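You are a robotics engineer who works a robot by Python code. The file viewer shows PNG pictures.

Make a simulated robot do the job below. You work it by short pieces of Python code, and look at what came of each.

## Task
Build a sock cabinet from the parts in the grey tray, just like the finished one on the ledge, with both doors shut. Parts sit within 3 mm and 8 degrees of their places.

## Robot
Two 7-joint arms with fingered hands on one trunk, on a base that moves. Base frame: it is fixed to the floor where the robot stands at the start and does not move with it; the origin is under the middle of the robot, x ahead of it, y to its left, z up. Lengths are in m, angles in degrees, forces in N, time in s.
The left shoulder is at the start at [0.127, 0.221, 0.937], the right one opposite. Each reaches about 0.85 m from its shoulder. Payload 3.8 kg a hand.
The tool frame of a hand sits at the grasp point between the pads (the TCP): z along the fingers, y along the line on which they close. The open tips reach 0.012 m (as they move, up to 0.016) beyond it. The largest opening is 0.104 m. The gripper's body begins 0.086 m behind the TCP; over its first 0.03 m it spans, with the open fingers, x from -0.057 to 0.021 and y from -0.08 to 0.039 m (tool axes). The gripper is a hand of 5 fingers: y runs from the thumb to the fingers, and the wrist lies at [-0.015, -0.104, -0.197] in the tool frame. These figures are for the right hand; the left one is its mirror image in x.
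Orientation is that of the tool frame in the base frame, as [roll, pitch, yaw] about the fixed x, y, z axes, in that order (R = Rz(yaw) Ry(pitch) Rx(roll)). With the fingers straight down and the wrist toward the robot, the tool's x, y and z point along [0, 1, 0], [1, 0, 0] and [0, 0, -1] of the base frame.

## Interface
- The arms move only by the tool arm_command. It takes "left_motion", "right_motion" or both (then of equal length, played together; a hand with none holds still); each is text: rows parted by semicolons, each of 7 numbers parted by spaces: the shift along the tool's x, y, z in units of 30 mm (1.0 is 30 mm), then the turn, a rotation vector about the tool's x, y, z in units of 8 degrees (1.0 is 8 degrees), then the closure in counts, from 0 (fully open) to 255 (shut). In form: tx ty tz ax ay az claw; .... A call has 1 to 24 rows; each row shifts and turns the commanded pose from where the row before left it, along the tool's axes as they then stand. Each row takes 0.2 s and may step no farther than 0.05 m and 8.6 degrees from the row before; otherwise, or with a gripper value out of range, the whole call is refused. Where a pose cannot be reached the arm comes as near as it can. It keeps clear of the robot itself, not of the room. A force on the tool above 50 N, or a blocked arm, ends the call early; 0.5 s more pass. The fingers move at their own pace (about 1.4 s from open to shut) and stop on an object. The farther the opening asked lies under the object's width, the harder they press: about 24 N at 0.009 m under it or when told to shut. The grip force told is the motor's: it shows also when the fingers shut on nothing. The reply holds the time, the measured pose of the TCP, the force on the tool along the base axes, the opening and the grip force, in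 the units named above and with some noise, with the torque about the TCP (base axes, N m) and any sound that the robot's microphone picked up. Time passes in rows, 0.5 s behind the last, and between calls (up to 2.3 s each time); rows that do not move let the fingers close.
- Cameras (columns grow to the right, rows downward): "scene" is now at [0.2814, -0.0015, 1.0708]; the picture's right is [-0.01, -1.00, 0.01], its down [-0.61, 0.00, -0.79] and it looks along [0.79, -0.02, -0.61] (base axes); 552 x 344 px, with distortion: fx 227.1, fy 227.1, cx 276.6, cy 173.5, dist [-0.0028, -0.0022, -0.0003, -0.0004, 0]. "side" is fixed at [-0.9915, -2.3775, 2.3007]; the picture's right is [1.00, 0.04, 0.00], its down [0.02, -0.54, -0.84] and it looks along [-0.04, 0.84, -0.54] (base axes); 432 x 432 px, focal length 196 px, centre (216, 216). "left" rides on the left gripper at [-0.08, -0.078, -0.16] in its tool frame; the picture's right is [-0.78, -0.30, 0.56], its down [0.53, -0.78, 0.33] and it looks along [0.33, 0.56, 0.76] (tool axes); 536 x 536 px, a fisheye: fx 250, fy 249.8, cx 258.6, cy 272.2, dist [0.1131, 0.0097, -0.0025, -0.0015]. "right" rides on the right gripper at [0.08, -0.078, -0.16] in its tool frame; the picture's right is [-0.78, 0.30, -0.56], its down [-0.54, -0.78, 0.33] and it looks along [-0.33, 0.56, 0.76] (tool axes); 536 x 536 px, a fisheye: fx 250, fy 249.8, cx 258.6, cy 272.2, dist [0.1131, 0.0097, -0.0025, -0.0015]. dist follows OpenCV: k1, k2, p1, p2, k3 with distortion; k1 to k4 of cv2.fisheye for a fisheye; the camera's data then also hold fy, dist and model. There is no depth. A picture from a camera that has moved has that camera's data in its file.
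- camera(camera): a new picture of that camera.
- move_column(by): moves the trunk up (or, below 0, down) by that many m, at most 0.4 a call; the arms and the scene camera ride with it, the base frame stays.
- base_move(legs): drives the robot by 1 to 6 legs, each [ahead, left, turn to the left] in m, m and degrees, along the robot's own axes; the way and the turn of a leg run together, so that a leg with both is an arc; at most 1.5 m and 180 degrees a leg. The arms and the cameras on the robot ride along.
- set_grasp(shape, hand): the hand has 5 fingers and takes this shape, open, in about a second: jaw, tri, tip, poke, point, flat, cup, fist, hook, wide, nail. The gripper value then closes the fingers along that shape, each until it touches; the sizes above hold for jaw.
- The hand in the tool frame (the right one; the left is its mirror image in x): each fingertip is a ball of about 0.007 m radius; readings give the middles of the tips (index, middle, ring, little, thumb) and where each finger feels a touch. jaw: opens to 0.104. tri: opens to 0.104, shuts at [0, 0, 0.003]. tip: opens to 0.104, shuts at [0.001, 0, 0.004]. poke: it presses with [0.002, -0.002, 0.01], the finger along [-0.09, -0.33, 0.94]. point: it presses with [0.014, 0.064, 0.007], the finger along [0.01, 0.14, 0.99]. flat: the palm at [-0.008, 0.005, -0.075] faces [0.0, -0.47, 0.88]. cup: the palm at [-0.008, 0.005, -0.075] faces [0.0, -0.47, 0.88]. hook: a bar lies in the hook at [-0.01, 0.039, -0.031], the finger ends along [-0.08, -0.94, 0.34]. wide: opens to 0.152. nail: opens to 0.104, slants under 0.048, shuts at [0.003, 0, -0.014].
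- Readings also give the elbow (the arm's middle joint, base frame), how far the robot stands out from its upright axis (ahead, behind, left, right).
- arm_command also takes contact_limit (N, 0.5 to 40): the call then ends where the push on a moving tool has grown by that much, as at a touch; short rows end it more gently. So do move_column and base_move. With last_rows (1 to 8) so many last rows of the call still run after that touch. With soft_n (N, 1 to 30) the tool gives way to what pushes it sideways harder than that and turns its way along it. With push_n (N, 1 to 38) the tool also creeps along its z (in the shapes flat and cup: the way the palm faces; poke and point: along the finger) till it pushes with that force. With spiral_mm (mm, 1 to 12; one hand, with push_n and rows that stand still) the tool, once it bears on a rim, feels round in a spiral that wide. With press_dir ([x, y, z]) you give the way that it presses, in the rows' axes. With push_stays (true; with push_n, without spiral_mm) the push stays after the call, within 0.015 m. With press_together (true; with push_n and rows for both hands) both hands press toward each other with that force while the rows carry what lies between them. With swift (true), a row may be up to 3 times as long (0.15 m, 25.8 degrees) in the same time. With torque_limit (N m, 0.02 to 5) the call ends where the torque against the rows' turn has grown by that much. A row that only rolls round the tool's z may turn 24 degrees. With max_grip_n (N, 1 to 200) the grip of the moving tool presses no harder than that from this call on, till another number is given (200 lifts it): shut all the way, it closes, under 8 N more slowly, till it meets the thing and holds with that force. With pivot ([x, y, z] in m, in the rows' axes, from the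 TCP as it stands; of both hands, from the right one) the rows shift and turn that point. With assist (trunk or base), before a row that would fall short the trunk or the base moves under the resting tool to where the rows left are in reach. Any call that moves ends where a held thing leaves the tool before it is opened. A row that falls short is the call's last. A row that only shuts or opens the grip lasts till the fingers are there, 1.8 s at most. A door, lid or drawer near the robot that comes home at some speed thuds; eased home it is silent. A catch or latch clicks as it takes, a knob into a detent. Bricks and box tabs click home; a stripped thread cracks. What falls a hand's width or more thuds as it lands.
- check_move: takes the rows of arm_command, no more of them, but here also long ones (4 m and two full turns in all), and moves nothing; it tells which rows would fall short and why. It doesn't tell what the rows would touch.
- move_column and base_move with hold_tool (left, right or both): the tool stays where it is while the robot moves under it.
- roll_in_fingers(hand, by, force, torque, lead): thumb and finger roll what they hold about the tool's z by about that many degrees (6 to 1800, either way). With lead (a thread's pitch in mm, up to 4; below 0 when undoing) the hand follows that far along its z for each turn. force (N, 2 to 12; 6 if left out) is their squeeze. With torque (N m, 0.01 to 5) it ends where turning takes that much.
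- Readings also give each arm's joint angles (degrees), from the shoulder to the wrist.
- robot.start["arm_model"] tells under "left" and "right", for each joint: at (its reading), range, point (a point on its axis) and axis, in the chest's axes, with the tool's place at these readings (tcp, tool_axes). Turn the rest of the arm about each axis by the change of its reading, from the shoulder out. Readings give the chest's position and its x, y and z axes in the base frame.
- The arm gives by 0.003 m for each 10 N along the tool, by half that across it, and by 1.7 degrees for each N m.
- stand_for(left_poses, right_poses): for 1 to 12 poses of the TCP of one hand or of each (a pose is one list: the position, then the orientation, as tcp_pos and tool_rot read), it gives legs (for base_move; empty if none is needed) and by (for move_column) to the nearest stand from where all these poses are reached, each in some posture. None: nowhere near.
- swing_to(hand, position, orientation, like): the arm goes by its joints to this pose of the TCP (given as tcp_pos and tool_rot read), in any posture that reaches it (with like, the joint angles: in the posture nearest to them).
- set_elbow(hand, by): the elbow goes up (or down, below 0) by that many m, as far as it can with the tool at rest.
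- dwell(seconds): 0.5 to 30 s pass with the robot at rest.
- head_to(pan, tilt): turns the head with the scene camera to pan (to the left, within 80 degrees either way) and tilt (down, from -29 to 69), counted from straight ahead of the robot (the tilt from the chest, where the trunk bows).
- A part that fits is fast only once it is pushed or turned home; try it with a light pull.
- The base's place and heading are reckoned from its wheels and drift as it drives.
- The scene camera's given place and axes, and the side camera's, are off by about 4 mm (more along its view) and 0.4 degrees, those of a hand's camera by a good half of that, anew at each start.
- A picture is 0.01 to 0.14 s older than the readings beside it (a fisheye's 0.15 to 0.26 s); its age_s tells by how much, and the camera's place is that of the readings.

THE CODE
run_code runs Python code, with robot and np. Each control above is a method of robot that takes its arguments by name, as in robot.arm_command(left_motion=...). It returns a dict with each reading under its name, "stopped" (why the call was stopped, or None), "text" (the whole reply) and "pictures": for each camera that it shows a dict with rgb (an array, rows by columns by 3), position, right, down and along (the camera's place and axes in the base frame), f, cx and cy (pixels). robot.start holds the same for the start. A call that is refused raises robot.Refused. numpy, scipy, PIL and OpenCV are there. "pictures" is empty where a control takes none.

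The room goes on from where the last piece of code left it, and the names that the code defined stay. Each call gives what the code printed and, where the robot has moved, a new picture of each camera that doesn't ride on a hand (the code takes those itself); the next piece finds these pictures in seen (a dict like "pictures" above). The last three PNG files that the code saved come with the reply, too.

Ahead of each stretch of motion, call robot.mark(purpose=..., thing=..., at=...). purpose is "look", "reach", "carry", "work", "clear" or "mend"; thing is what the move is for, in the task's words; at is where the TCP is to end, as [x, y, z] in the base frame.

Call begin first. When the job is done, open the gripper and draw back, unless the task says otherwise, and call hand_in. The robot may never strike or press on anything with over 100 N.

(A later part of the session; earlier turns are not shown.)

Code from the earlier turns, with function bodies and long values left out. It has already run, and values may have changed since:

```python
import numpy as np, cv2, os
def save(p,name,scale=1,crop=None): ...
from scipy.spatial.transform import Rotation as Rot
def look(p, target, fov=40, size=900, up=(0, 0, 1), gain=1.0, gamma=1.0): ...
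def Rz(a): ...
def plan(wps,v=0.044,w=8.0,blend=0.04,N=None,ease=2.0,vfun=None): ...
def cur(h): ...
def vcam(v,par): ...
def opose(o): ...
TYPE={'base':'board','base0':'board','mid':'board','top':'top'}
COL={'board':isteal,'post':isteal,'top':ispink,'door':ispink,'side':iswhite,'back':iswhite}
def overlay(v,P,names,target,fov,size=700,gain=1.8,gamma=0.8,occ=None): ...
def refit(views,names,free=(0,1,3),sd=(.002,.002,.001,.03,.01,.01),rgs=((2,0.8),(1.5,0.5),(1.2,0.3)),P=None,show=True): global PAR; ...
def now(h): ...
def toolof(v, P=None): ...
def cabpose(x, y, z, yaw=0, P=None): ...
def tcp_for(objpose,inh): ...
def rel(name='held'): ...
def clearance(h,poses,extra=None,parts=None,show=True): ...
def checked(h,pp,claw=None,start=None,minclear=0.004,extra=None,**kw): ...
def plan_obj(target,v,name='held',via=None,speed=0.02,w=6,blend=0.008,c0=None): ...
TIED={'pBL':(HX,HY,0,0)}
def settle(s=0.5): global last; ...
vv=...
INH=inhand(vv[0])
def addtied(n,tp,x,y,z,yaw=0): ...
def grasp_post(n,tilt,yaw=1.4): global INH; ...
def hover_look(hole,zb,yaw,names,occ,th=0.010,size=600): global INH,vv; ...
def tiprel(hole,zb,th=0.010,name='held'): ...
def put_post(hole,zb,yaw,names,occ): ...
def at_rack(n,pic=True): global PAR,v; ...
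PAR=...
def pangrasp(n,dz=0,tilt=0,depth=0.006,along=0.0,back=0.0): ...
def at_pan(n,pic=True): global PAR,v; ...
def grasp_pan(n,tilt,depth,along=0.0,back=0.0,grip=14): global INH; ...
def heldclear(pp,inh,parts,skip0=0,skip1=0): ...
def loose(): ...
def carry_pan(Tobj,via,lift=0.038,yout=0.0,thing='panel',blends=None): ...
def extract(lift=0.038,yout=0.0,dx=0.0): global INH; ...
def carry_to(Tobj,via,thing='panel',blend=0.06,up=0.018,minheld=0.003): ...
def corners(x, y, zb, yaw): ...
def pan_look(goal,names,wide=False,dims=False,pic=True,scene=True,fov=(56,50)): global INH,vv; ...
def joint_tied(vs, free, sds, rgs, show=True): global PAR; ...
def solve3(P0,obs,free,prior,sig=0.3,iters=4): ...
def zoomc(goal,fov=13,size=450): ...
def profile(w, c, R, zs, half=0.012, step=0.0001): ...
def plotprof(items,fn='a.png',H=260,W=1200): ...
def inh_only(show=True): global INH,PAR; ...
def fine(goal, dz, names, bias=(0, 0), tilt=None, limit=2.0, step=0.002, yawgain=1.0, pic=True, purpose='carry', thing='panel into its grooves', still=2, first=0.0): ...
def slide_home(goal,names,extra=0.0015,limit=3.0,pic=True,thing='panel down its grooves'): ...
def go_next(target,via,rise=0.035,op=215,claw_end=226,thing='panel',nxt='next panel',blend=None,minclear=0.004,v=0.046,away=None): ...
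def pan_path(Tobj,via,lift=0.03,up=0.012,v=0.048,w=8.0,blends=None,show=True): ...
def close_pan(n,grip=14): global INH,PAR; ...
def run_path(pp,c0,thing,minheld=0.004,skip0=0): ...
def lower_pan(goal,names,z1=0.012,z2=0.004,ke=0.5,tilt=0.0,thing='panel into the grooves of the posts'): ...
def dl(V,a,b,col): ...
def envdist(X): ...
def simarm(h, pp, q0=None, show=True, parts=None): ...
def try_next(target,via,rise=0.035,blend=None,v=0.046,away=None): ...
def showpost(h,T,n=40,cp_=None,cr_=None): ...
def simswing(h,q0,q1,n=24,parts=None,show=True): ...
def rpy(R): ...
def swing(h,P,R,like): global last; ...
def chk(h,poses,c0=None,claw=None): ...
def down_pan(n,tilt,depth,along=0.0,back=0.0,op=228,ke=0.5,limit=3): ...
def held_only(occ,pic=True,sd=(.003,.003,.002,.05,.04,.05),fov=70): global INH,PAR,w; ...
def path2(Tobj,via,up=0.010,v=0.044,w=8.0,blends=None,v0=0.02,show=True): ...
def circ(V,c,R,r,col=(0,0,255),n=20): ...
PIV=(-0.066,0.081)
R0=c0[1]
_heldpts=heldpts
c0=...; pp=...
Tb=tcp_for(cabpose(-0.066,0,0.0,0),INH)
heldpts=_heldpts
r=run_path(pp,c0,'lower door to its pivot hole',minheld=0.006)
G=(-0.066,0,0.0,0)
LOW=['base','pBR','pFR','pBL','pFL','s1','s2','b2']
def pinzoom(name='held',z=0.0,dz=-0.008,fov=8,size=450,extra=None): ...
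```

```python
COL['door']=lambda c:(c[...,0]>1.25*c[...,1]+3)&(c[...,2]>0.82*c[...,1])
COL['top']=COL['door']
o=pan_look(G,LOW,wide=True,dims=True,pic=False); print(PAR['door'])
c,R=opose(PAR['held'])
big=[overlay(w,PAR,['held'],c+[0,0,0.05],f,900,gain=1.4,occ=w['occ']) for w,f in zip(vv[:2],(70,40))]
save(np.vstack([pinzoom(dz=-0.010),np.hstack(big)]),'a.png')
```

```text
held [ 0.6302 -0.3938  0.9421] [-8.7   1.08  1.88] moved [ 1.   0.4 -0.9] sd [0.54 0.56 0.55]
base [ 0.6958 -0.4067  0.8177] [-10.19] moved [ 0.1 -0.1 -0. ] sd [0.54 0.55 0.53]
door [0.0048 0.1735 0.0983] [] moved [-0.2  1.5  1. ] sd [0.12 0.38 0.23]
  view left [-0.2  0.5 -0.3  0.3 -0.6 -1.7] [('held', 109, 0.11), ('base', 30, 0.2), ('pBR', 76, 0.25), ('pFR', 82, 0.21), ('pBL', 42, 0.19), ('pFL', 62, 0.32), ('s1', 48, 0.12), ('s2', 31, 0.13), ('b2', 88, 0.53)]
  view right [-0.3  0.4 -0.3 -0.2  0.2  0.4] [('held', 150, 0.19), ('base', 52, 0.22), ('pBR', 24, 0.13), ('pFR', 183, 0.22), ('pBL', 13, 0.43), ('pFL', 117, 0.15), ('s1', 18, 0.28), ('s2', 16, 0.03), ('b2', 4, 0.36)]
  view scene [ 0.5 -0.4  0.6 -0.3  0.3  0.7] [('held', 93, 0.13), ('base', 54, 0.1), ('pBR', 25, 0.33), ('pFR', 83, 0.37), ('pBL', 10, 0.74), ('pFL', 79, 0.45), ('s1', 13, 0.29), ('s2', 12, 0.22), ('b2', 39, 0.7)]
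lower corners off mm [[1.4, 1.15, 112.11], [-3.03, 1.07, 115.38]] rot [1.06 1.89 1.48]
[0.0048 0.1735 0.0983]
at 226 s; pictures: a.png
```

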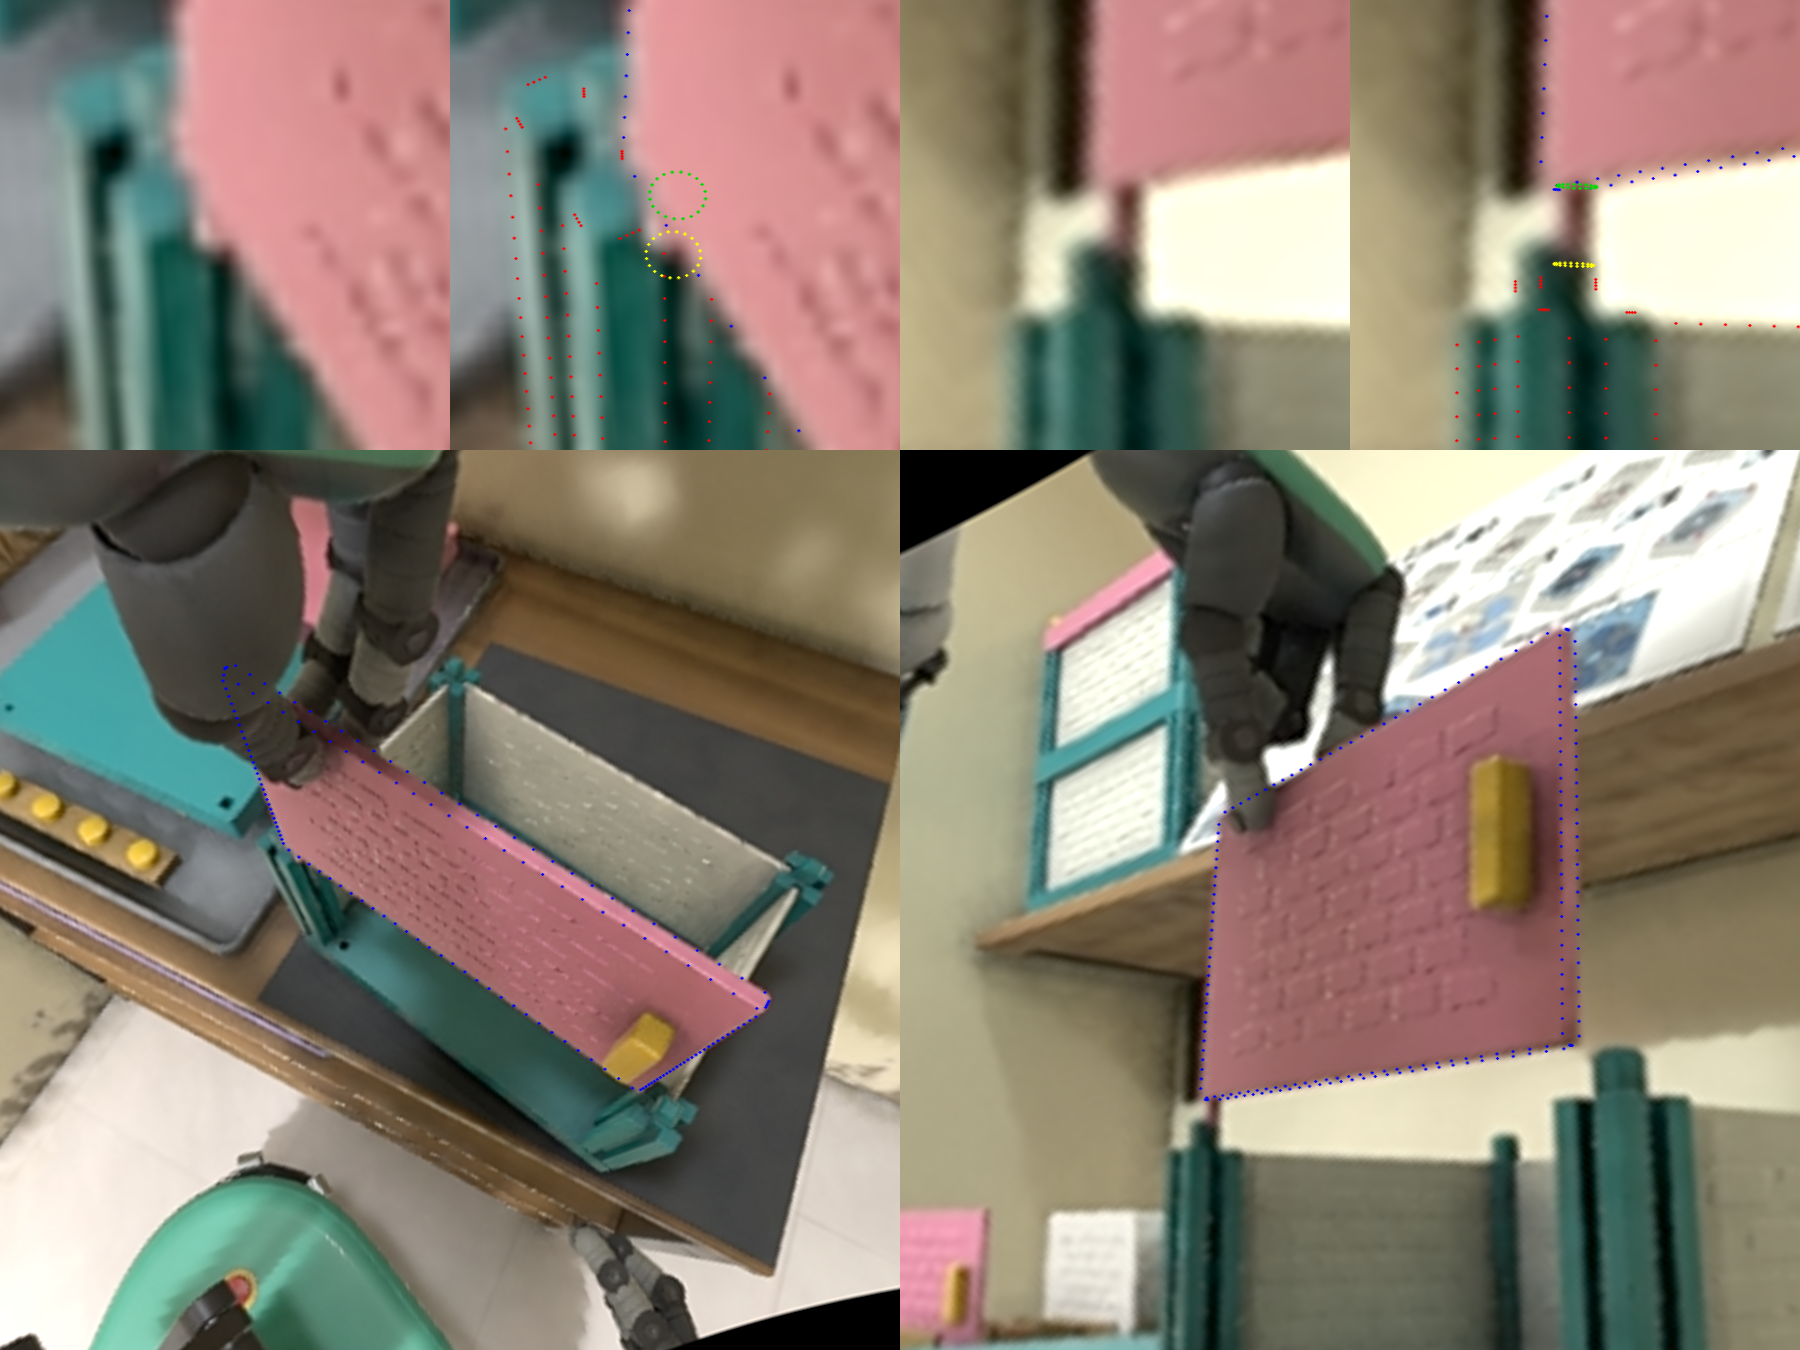

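```python
def pinoff(zf=0.0,L=0.0085):
    c,R=rel(); tip=c+R@np.array([0,0.081,-L]); top=c+R@np.array([0,0.081,PAR['door'][2]+0.008]); p=np.array([PIV[0],PIV[1],zf])
    print('pin tip off mm',((tip-p)*1000).round(2),'top pin off',((top-p)[:2]*1000).round(2)); return tip-p
def door_step(zb,zf,names,first=None,ke=0.5,limit=2.5,step=0.005,yaw=0.0,pic=True):
    c0=now('left'); e=cur('left')[0]-c0[0]; z0=rel()[0][2]; z1=first if first is not None else z0-0.002
    p=np.array(PIV)-(Rz(yaw)@[0,0.081,0])[:2]
    pp,_=plan_obj(cabpose(p[0],p[1],z1,yaw),vv[0],speed=0.004,w=2.0,c0=c0)
    pp=[(P+ke*e*np.array([1,1,0])*(i+1)/len(pp),R) for i,(P,R) in enumerate(pp)]
    n=int(np.ceil((z1-zb)/step)); dn=[(pp[-1][0]-[0,0,(z1-zb)*k/n],pp[-1][1]) for k in range(1,n+1)]; pp=pp+dn
    robot.mark(purpose='carry',thing='door between the posts to its pivot hole',at=pp[-1][0].tolist())
    r=checked('left',pp+[pp[-1]]*2,255,start=c0,contact_limit=limit)
    if r is None: return None
    if r['stopped']: settle(0.5)
    o=pan_look((PIV[0],0,zf,0),names,pic=pic,fov=(70,50)); pinoff(zf); return o
o=door_step(0.094,0.0,LOW,first=0.108)
```

```text
clear mm: pFL 137 (row 6, s8), s2 145 (row 6, s8), ledge 156 (row 0, s8)
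t=228.1 stopped=None
L pos [0.6399, -0.3433, 1.0172] rot [177.8, -7.4, 81.1] F [-0.4, -0.1, 1.1] T [0.09, 0.0, 0.01] w 0.0002 gf 13.9 q [64.7, 50.1, -68.6, 139.1, 36.1, -108.4, 80.9] elbow [0.5778, -0.0162, 1.1441]
left_mean force: [0.3, -0.18, 0.84]
left_touch: [[-0.0078, 0.0025, 0.004], [0.0088, 0.0017, 0.0024], -, -, [0.0, -0.0033, 0.0032]]
right_mean force: [-0.23, 0.11, 0.17]
left joints allow a turn about the tool's z of: [260.0, -80.0]
stops so far: 2
  err mm [0.2 0.3 0.4] deg [0.25 0.3  0.16]
lower corners off mm [[4.32, 12.52, 80.54], [0.63, 11.22, 101.48]] rot [6.93 0.14 1.23]
pin tip off mm [ 0.72 12.28 92.35] top pin off [ 1.14 -1.57]
at 228 s; pictures: scene, side, a.png
```

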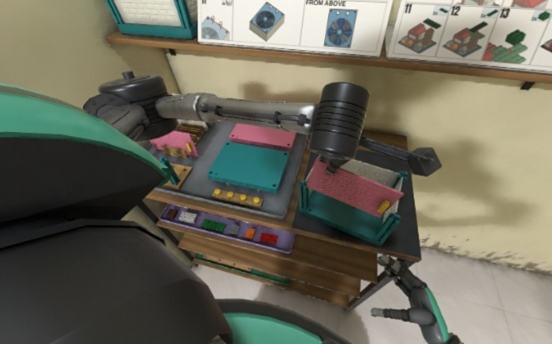

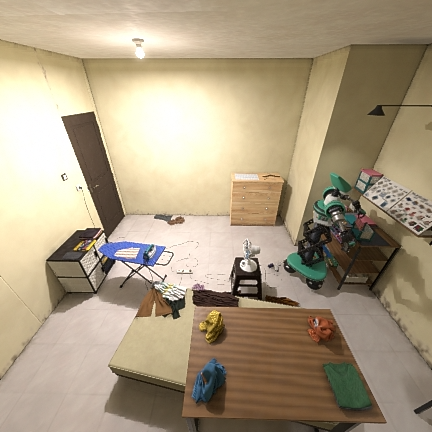

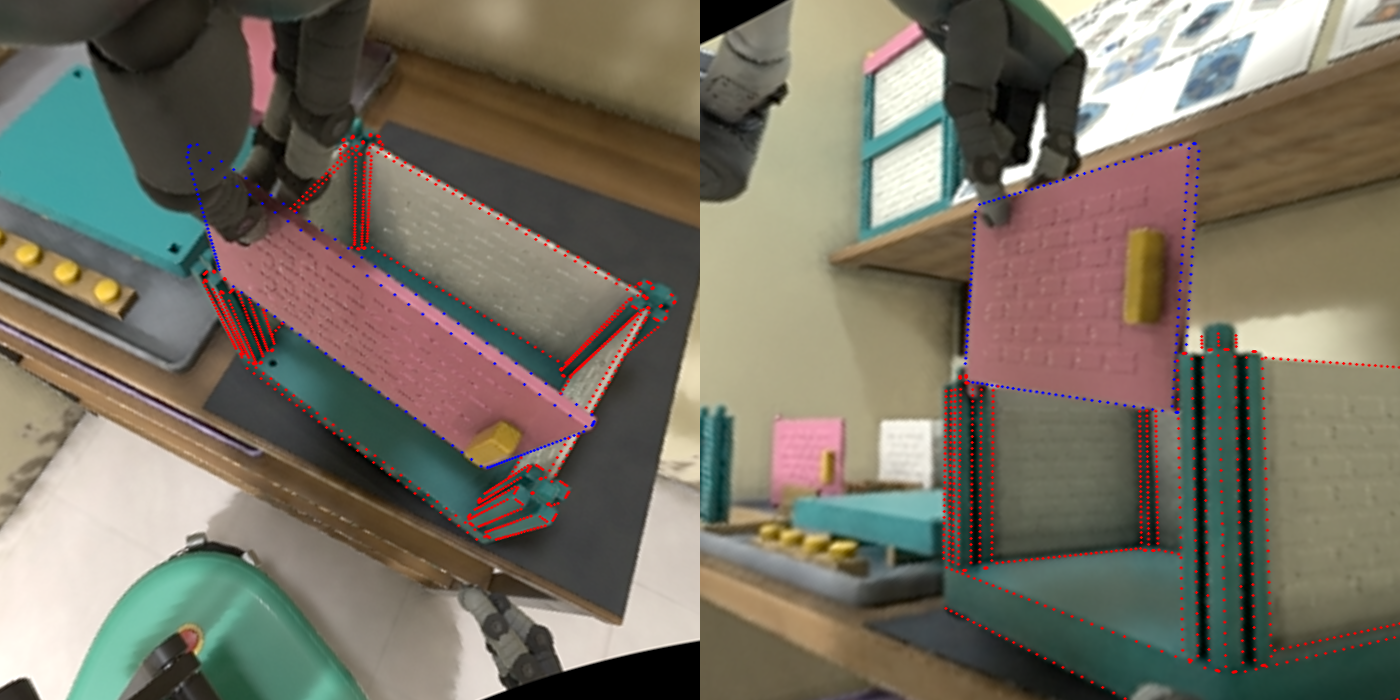

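```python
save(pinzoom(fov=14),'a.png')
def postfit(names,vs=None,show=True):
    vs=[dict(w) for w in (vs or vv)]; tn=[]
    for n in names: TYPE['t_'+n]='post'; PAR['t_'+n]=PAR[n].copy(); tn.append('t_'+n)
    for w in vs: w['objs']=tn; w['occ']=[k for k in w['occ'] if k not in names]+tn
    P2=refit(vs,tn,free=(0,1,3,4,5),sd=(.0005,.0005,.001,.03,.06,.06),rgs=((9,3),(7,2.5),(5,2),(4,1.2),(3,0.8),(2,0.5),(1.3,0.3)),show=False); out={}
    for n in names:
        c,R=opose(P2['t_'+n]); cb,Rb=cabpose(*TIED[n][:3]); top=Rb.T@(c+R[:,2]*0.108-cb); out[n]=top[:2]
        if show: print(n,'foot',(Rb.T@(c-cb)*1000)[:2].round(1),'tenon',(top[:2]*1000).round(1))
    return out
postfit(['pFL','pFR','pBL','pBR']); print(INH)
```

```text
pFL foot [0.4 0.3] tenon [0.4 8.8]
pFR foot [ 0.1 -0.1] tenon [-0. -0.]
pBL foot [0.1 0.1] tenon [-1.7  2.9]
pBR foot [ 0.  -0.3] tenon [ 0.  -0.1]
(array([-0.0525, -0.0031,  0.0928]), array([[-0.0014,  1.    ,  0.0072],
       [ 0.9992,  0.0011,  0.04  ],
       [ 0.04  ,  0.0073, -0.9992]]))
at 228 s; pictures: a.png
```

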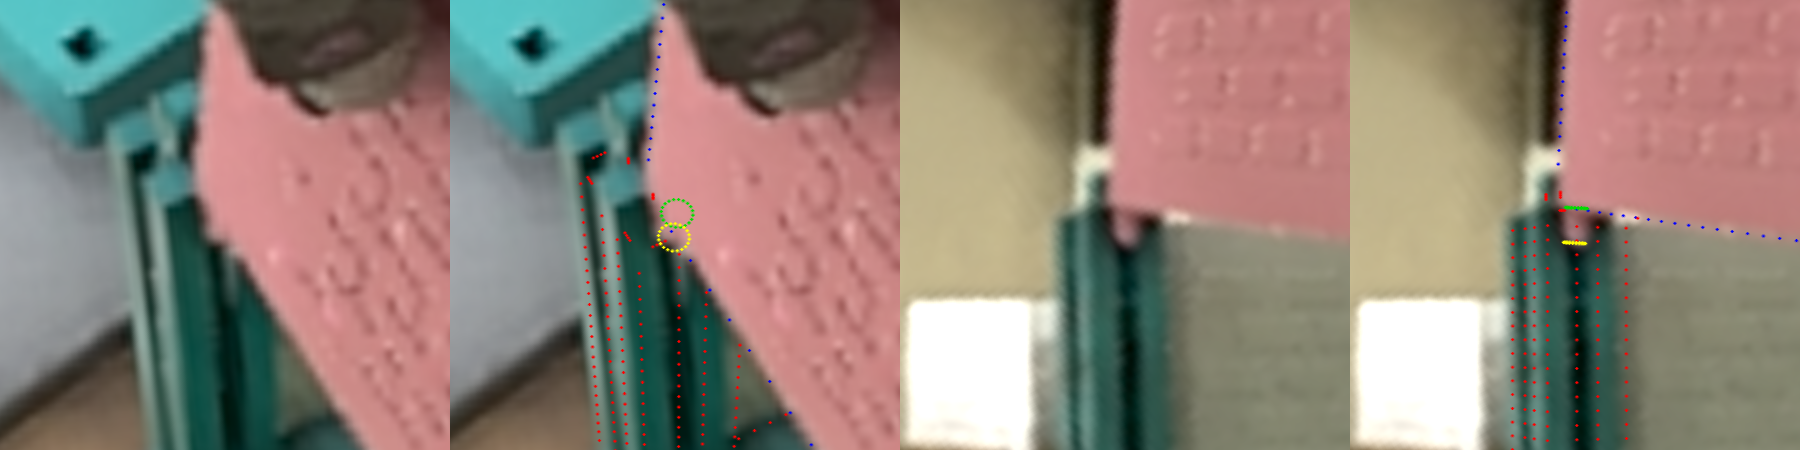

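```python
c0=now('left'); Rb=cabpose(0,0,0)[1]
pp=[(c0[0]+Rb@np.array([0,-0.0035*k/4,0.0095*k/4]),c0[1]) for k in range(1,5)]
robot.mark(purpose='mend',thing='door off the post top',at=pp[-1][0].tolist())
r=checked('left',pp+[pp[-1]]*2,255,start=c0)
INH0=INH
# start the fit half way back
P,R=cur('left'); dR=Rot.from_rotvec(np.radians(Rb@[-3,0,0])).as_matrix(); c,Ro=P+R@INH[0],R@INH[1]; INH=(R.T@(dR@(c-P)),R.T@dR@Ro)
o=pan_look(G,LOW,wide=True,fov=(70,50)); pinoff(); postfit(['pFL','pFR','pBL','pBR'])
```

```text
clear mm: pFL 140 (row 0, s8), s2 147 (row 0, s8), ledge 161 (row 3, s8)
t=229.7 stopped=None
L pos [0.6382, -0.3453, 1.0261] rot [177.8, -7.3, 81.2] F [0.9, 0.0, -0.8] T [0.07, 0.0, -0.01] w 0.0002 gf 13.5 q [65.5, 49.2, -67.7, 139.2, 37.3, -109.8, 80.9] elbow [0.5792, -0.0201, 1.1463]
left_mean force: [0.34, -0.15, -0.91]
left_touch: [[-0.0081, 0.0026, 0.0041], [0.0087, 0.0029, 0.0035], -, -, [-0.0006, -0.0029, 0.003]]
right_mean force: [0.04, -0.27, 0.07]
left joints allow a turn about the tool's z of: [260.0, -80.0]
stops so far: 2
  err mm [-0.7  1.6 -0. ] deg [0.15 0.34 0.27]
held [ 0.6312 -0.3921  0.9306] [-9.27  2.85  0.21] moved [-0.5 -1.9  1. ] sd [0.54 0.54 0.53]
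base [ 0.6951 -0.4062  0.8179] [-10.12] moved [0.1 0.5 0.5] sd [0.54 0.55 0.53]
  view left [ 0.8 -0.5  0.9  0.6 -0.6 -0.4] [('held', 105, 0.1), ('base', 45, 0.25), ('pBR', 88, 0.21), ('pFR', 87, 0.22), ('pBL', 40, 0.25), ('pFL', 75, 0.26), ('s1', 54, 0.17), ('s2', 18, 0.14), ('b2', 86, 0.65)]
  view right [-0.5  0.7 -0.7 -0.9 -0.3  0.1] [('held', 144, 0.17), ('base', 54, 0.22), ('pBR', 28, 0.07), ('pFR', 190, 0.21), ('pBL', 29, 0.27), ('pFL', 108, 0.16), ('s1', 18, 0.29), ('s2', 14, 0.03), ('b2', 4, 0.34)]
  view scene [ 0.1 -0.4  0.2 -0.6  0.1  0.4] [('held', 95, 0.16), ('base', 51, 0.15), ('pBR', 35, 0.37), ('pFR', 81, 0.38), ('pFL', 76, 0.4), ('s1', 14, 0.25), ('s2', 15, 0.22), ('b2', 38, 0.6)]
lower corners off mm [[1.91, 2.74, 97.65], [-0.65, 2.5, 106.27]] rot [2.85 0.23 0.85]
pin tip off mm [-0.6   2.93 97.49] top pin off [-0.09 -2.76]
pFL foot [-0.1  0.2] tenon [0.2 0.9]
pFR foot [-0.1 -0.3] tenon [0.1 0. ]
pBL foot [ 0.1 -0.1] tenon [-0.3  0.2]
pBR foot [-0.1 -0.4] tenon [-0.1 -0. ]
at 230 s; pictures: scene, side, a.png
```

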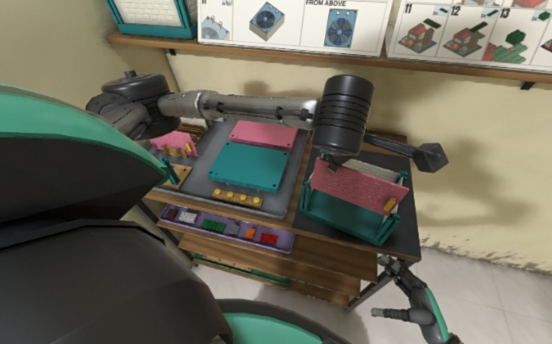

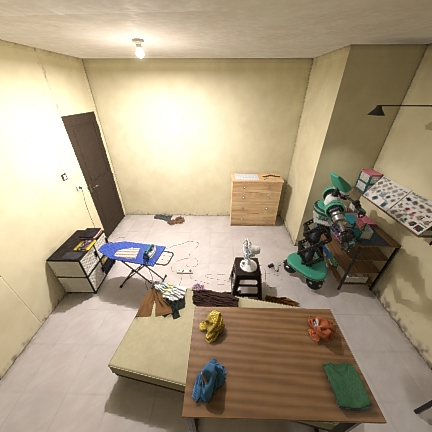

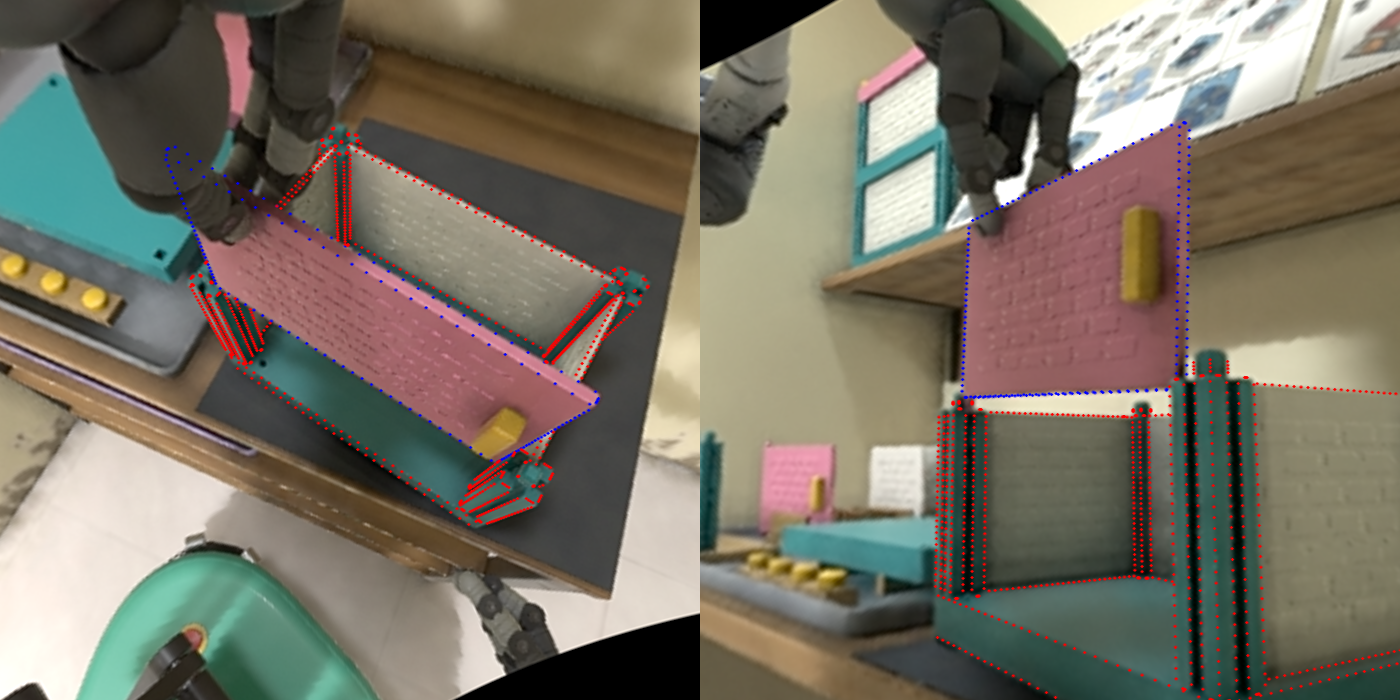

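```python
def doorpose(yl,zl,tilt,x=-0.066,yaw=0.0):
    # door pose from its lower left corner (cabinet frame) and its in-plane tilt
    L=PAR['door'][1]; Rl=Rz(yaw)@Rot.from_euler('x',tilt,degrees=True).as_matrix(); c=np.array([x,yl,zl])-Rl@np.array([0,L/2,0]); cb,Rb=cabpose(0,0,0); return cb+Rb@c,Rb@Rl
def door_go(poses,names,zf=0.0,speed=0.003,limit=2.0,ke=0.0,pic=True,purpose='carry'):
    c0=now('left'); e=cur('left')[0]-c0[0]
    pp,_=plan_obj(poses[-1],vv[0],via=poses[:-1],speed=speed,w=1.5,blend=0.002,c0=c0); pp=[(P+ke*e*min(1,(i+1)/3),R) for i,(P,R) in enumerate(pp)]
    robot.mark(purpose=purpose,thing='door between the posts to its pivot hole',at=pp[-1][0].tolist())
    r=checked('left',pp+[pp[-1]]*2,255,start=c0,contact_limit=limit)
    if r is None: return None
    if r['stopped']: settle(0.5)
    o=pan_look((PIV[0],0,zf,0),names,pic=pic,fov=(70,50),wide=False); pinoff(zf); return o
o=door_go([doorpose(0.0853,0.1055,2.7),doorpose(0.0855,0.0965,2.0)],LOW)
```

```text
clear mm: pFL 139 (row 5, s8), s2 146 (row 5, s8), ledge 161 (row 0, s8)
t=231.5 stopped=None
L pos [0.639, -0.3501, 1.0167] rot [177.0, -6.6, 80.0] F [-0.7, 0.4, -0.1] T [0.05, 0.02, -0.02] w 0.0002 gf 14.1 q [64.4, 49.8, -68.7, 139.4, 35.1, -107.3, 80.6] elbow [0.5763, -0.0169, 1.1455]
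left_mean force: [-0.22, -0.18, -0.5]
left_touch: [[-0.0079, 0.002, 0.0042], [0.0086, 0.0029, 0.0029], -, -, [-0.0004, -0.0025, 0.0033]]
right_mean force: [0.17, 0.01, -0.1]
left joints allow a turn about the tool's z of: [260.0, -80.0]
stops so far: 2
  err mm [ 0.7 -0.7 -0.4] deg [ 0.18 -0.28 -0.17]
lower corners off mm [[-2.87, -8.0, 100.2], [0.8, -8.1, 95.6]] rot [-1.51  0.81 -1.23]
pin tip off mm [ 0.56 -8.32 87.26] top pin off [ 2.22 -5.31]
at 232 s; pictures: scene, side, a.png
```

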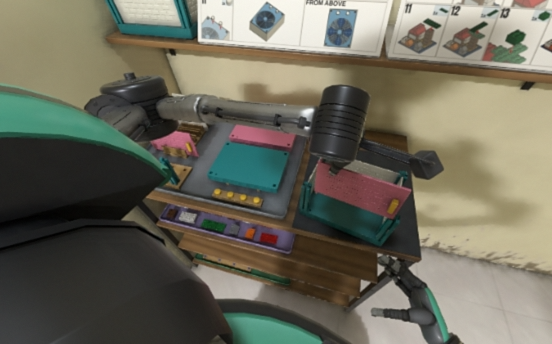

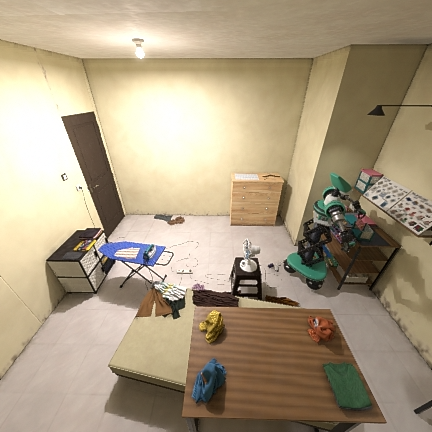

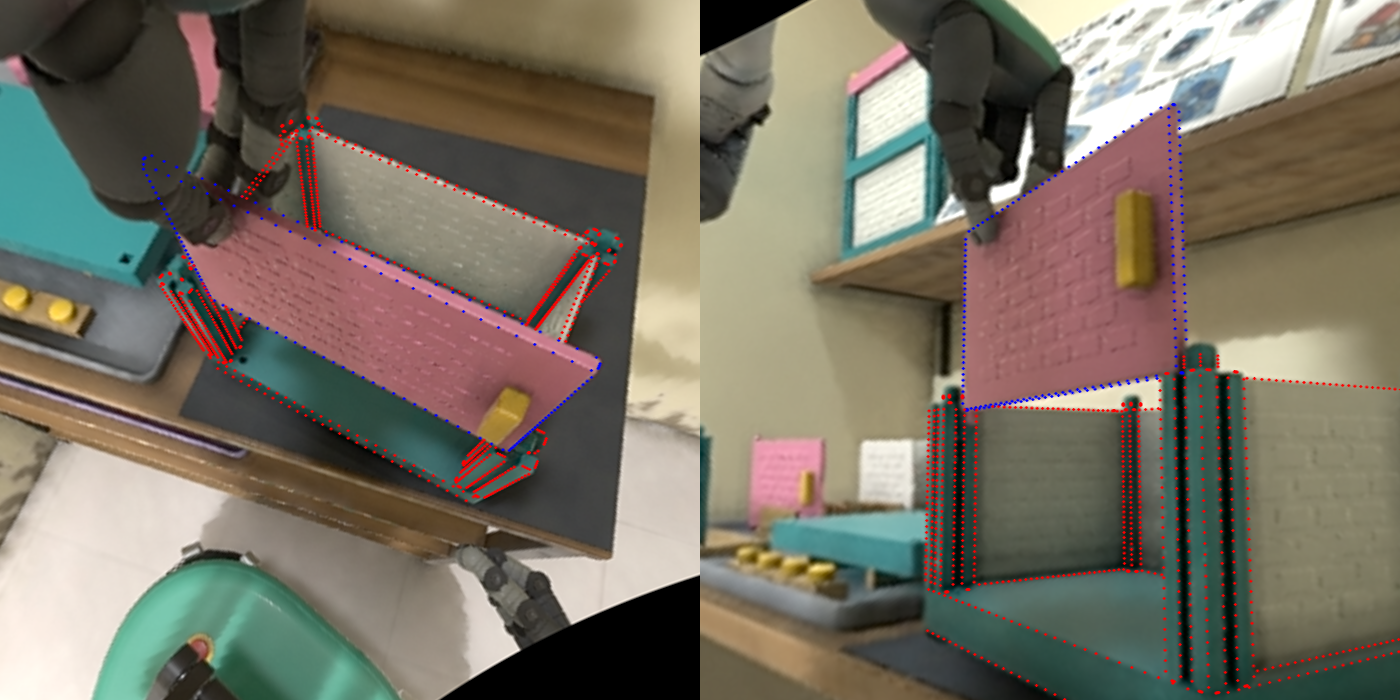

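```python
def about(T,p,deg,shift=(0,0,0)):
    Q=Rz(deg); return (p+Q@(T[0]-p)+np.array(shift),Q@T[1])
c0=now('left'); c,Ro=opose(PAR['held']); pin=c+Ro@[0,0.081,0]+(c0[0]-toolof(vv[0])[0]); Rb=cabpose(0,0,0)[1]
A=(c0[0]+[0,0,0.008],c0[1]); B=about(A,pin,-8.5,Rb@[-0.001,0.001,0]); C=(B[0]-[0,0,0.083],B[1])
pp=plan([c0,A,B,(B[0]-[0,0,0.012],B[1]),C],blend=[0.002,0.002,0.002],v=0.012,w=3,vfun=lambda p:0.004+0.25*min(abs(p[2]-A[0][2]),abs(p[2]-C[0][2])))
print(len(pp)); robot.mark(purpose='mend',thing='door off the post top and down to its pivot hole',at=C[0].tolist())
r=checked('left',pp+[pp[-1]]*2,255,start=c0)
if r: o=pan_look(G,LOW,wide=True,fov=(70,50)); pinoff(); postfit(['pFL','pFR'])
```

```text
16
clear mm: pFL 67 (row 15, s9), s2 74 (row 15, s9), b2 112 (row 15, s8)
t=235.2 stopped=None
L pos [0.6335, -0.3476, 0.9424] rot [177.3, -6.5, 71.7] F [-0.2, -0.4, -1.0] T [0.02, -0.02, 0.04] w 0.0002 gf 14.2 q [56.5, 55.1, -76.3, 138.5, 23.3, -92.3, 76.8] elbow [0.5527, 0.0084, 1.1265]
left_mean force: [0.42, -0.08, -1.1]
left_touch: [[-0.0095, 0.0023, 0.0041], [0.0098, 0.0027, 0.0033], -, -, [0.0004, -0.0033, 0.003]]
right_mean force: [-0.07, 0.27, 0.04]
left joints allow a turn about the tool's z of: [250.0, -80.0]
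stops so far: 2
  err mm [-0.1 -0.4  0.4] deg [0.1  0.02 0.06]
held [ 0.6147 -0.3932  0.8491] [-20.8    1.47   1.71] moved [ 0.4  4.8 -2.2] sd [0.55 0.56 0.55]
base [ 0.6953 -0.4061  0.8173] [-10.11] moved [-0.2  0.1 -0.1] sd [0.54 0.55 0.54]
  view left [-0.4 -0.6 -0.2  0.8 -0.8 -0. ] [('held', 98, 0.18), ('base', 19, 0.69), ('pBR', 87, 0.19), ('pFR', 64, 0.18), ('pBL', 4, 0.33), ('pFL', 34, 0.34), ('s1', 82, 0.43), ('s2', 9, 0.77), ('b2', 69, 0.4)]
  view right [-0.1  0.8 -0.6 -0.9 -0.3 -0.2] [('held', 95, 0.21), ('base', 29, 0.25), ('pBR', 29, 0.09), ('pFR', 178, 0.19), ('pBL', 36, 0.24), ('pFL', 66, 0.26), ('s1', 18, 0.14), ('b2', 4, 0.11)]
  view scene [ 0.3 -0.4  0.6 -0.3 -0.   0.1] [('held', 68, 0.13), ('base', 27, 0.39), ('pBR', 44, 0.35), ('pFR', 41, 0.25), ('pFL', 31, 0.12), ('s1', 23, 0.25), ('s2', 9, 0.19), ('b2', 49, 0.68)]
lower corners off mm [[-31.73, 0.07, 18.81], [0.59, -3.02, 23.27]] rot [  1.63   1.57 -10.72]
pin tip off mm [-0.69 -2.66 14.63] top pin off [ 2.12 -6.2 ]
pFL foot [-0.1  0.2] tenon [0.6 1.1]
pFR foot [ 0. -0.] tenon [-0.  -0.1]
at 235 s; pictures: scene, side, a.png
```

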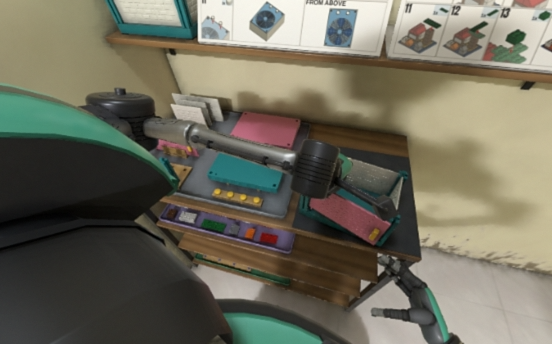

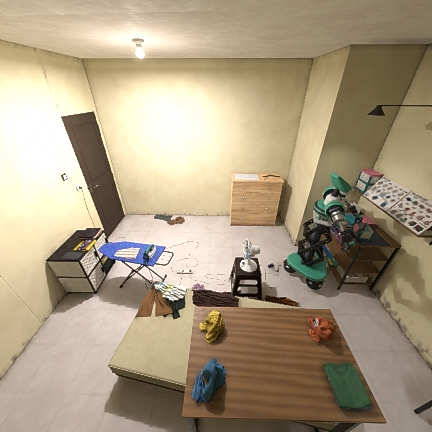

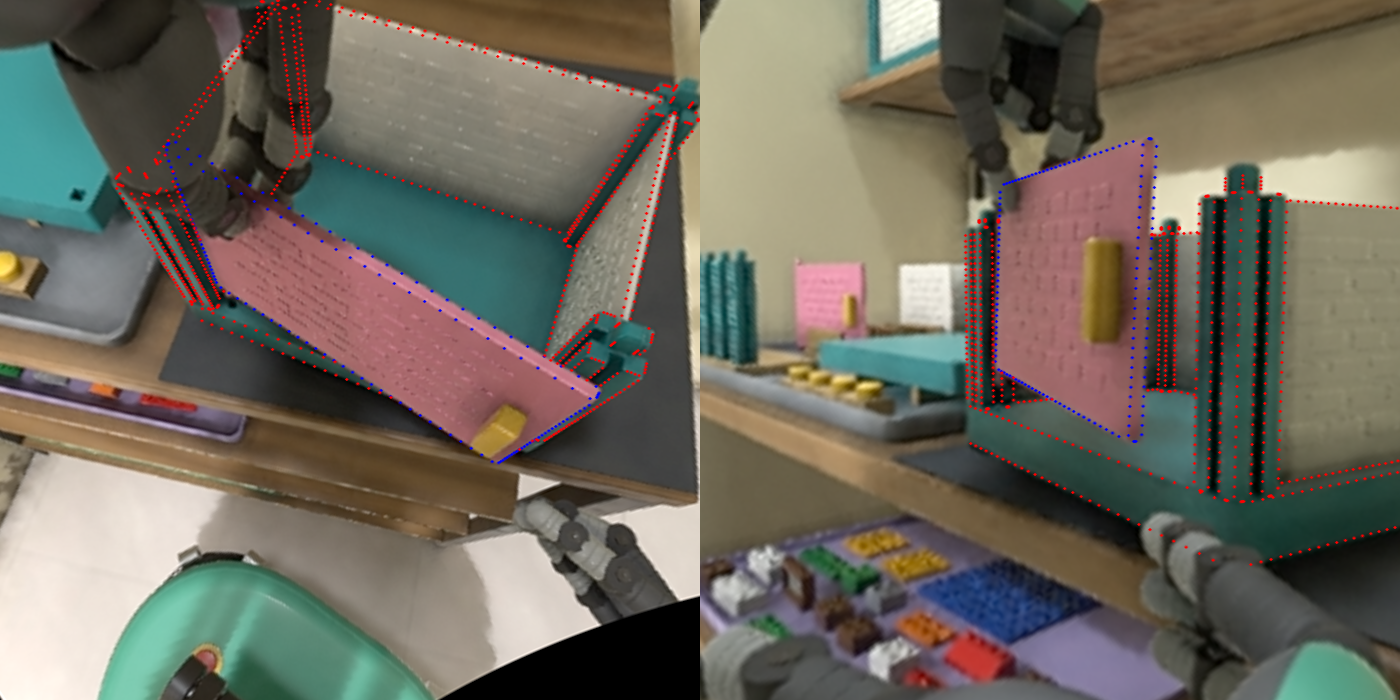

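```python
def pinpose(tipz,yaw,tilt=0.0,off=(0,0),L=0.0085):
    Rl=Rz(yaw)@Rot.from_euler('x',tilt,degrees=True).as_matrix(); c=np.array([PIV[0]+off[0],PIV[1]+off[1],tipz])-Rl@np.array([0,0.081,-L]); cb,Rb=cabpose(0,0,0); return cb+Rb@c,Rb@Rl
o=door_go([pinpose(0.008,-9.5,0.4,(0,-0.0005)),pinpose(0.0025,-9.5,0.4,(0,-0.0003))],LOW,pic=False)
save(pinzoom(fov=9,extra=cabpose(*PIV,0)),'a.png')
```

```text
clear mm: pFL 54 (row 5, s9), s2 62 (row 5, s9), pBL 106 (row 5, s8)
t=237.0 stopped=None
L pos [0.6332, -0.3428, 0.9309] rot [175.7, -5.2, 73.1] F [-0.8, 0.5, -0.8] T [0.0, -0.03, -0.03] w 0.0002 gf 14.2 q [54.1, 56.5, -77.5, 138.8, 19.1, -90.1, 79.3] elbow [0.5436, 0.0169, 1.1231]
left_mean force: [0.47, 0.26, -0.83]
left_touch: [[-0.009, 0.002, 0.0042], [0.0091, 0.0032, 0.0027], -, -, [-0.0003, -0.0026, 0.0033]]
right_mean force: [0.43, -0.26, -0.32]
left joints allow a turn about the tool's z of: [250.0, -30.0]
stops so far: 2
  err mm [ 0.2 -0.1  0.6] deg [0.01 0.15 0.11]
lower corners off mm [[-28.15, 1.5, 8.32], [0.45, -0.87, 9.63]] rot [ 0.45  0.17 -9.49]
pin tip off mm [-0.52 -0.73  1.09] top pin off [-0.26 -1.65]
at 237 s; pictures: scene, side, a.png
```

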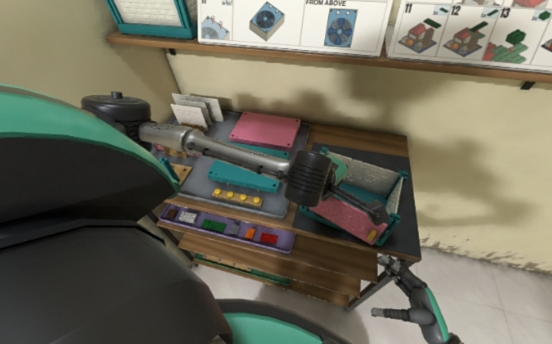

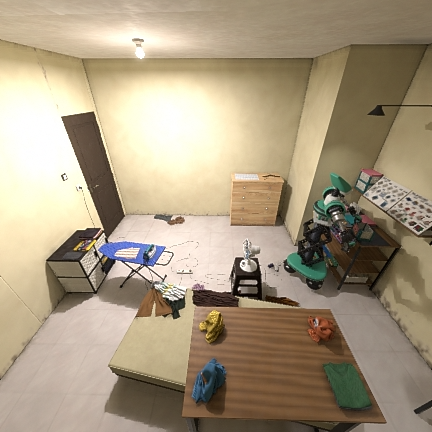

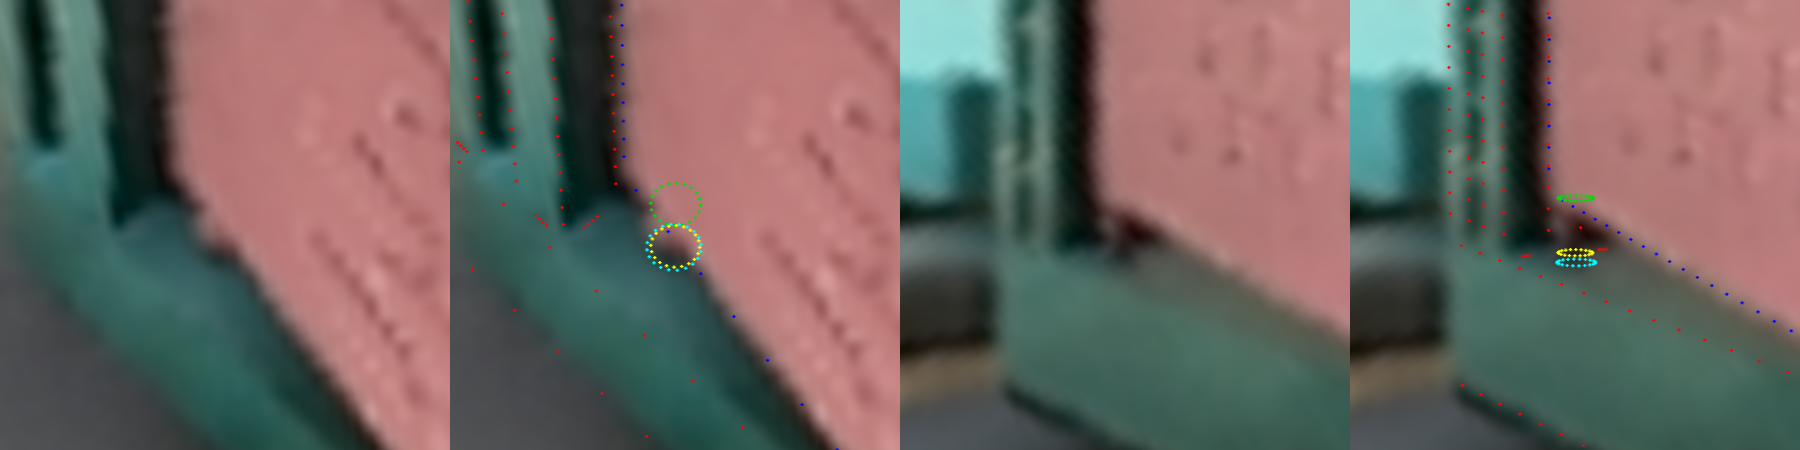

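```python
o=door_go([pinpose(0.0005,-9.5,0.4),pinpose(-0.0065,-9.5,0.2)],LOW,pic=False,speed=0.002,purpose='work')
save(pinzoom(fov=9,extra=cabpose(*PIV,0)),'a.png')
```

```text
clear mm: pFL 46 (row 5, s9), s2 54 (row 5, s9), pBL 101 (row 5, s8)
t=238.8 stopped=None
L pos [0.6332, -0.3415, 0.9237] rot [175.5, -4.9, 73.0] F [0.7, -0.6, -0.6] T [0.03, -0.02, -0.02] w 0.0002 gf 13.6 q [53.0, 57.2, -78.2, 138.6, 17.3, -88.7, 80.0] elbow [0.5447, 0.0218, 1.1224]
left_mean force: [0.27, 0.11, -0.87]
left_touch: [[-0.009, 0.0019, 0.004], [0.0091, 0.0033, 0.003], -, -, [0.0005, -0.0037, 0.0031]]
right_mean force: [0.23, -0.19, -0.26]
left joints allow a turn about the tool's z of: [260.0, -30.0]
stops so far: 2
  err mm [-0.2  0.   0.8] deg [-0.01  0.09  0.01]
lower corners off mm [[-28.49, 2.88, 0.87], [0.95, 0.37, 1.66]] rot [ 0.21 -0.62 -9.77]
pin tip off mm [ 0.06  0.47 -6.87] top pin off [-1.2   0.17]
at 239 s; pictures: scene, side, a.png
```

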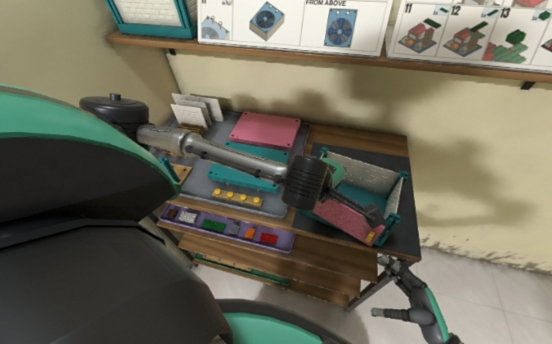

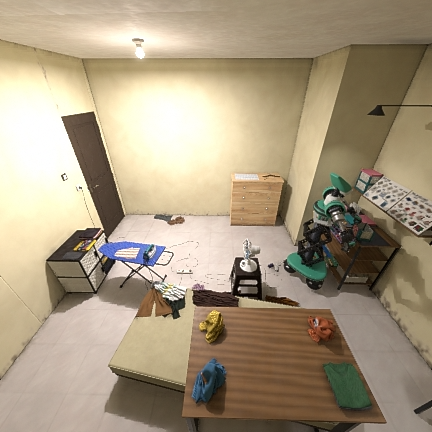

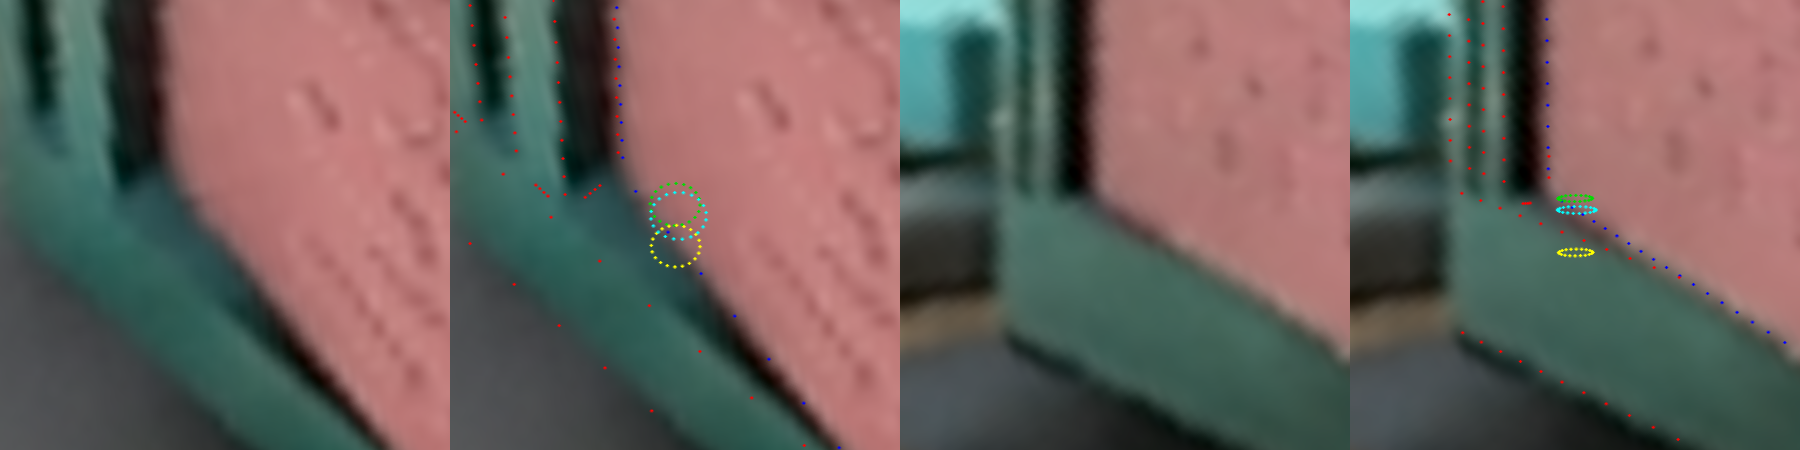

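```python
o=door_go([pinpose(-0.006,-8,-0.1),pinpose(-0.006,-4,-0.1),pinpose(-0.006,0,0.0),pinpose(-0.008,0,0.0)],LOW,speed=0.003,purpose='work',limit=2.5)
postfit(['pFL','pFR','pBL','pBR'])
```

```text
clear mm: pFL 44 (row 8, s9), s2 52 (row 8, s9), pBL 95 (row 8, s8)
t=241.2 stopped=None
L pos [0.6397, -0.3442, 0.9219] rot [176.0, -4.8, 82.6] F [-0.3, -0.6, -0.4] T [0.03, 0.02, 0.01] w 0.0002 gf 14.1 q [53.7, 52.1, -77.8, 135.3, 18.2, -97.0, 86.6] elbow [0.5535, 0.002, 1.1119]
left_mean force: [-0.4, 0.22, -0.37]
left_touch: [[-0.0099, 0.0023, 0.0035], [0.0085, 0.0027, 0.003], -, -, [0.0004, -0.0033, 0.0022]]
right_mean force: [-0.14, 0.12, -0.35]
left joints allow a turn about the tool's z of: [260.0, -20.0]
stops so far: 2
  err mm [ 0.3 -0.9 -0.1] deg [ 0.03 -0.   -0.15]
lower corners off mm [[0.01, 0.55, 1.24], [-0.11, 0.54, 2.42]] rot [0.39 0.35 0.04]
pin tip off mm [-0.15  0.6  -6.12] top pin off [ 0.55 -0.18]
pFL foot [0.1 0.3] tenon [1.8 3.5]
pFR foot [-0.1 -0.3] tenon [-0. -0.]
pBL foot [0.1 0.2] tenon [ 4.1 -0.3]
pBR foot [ 0.1 -0.2] tenon [0.2 0.2]
at 241 s; pictures: scene, side, a.png
```

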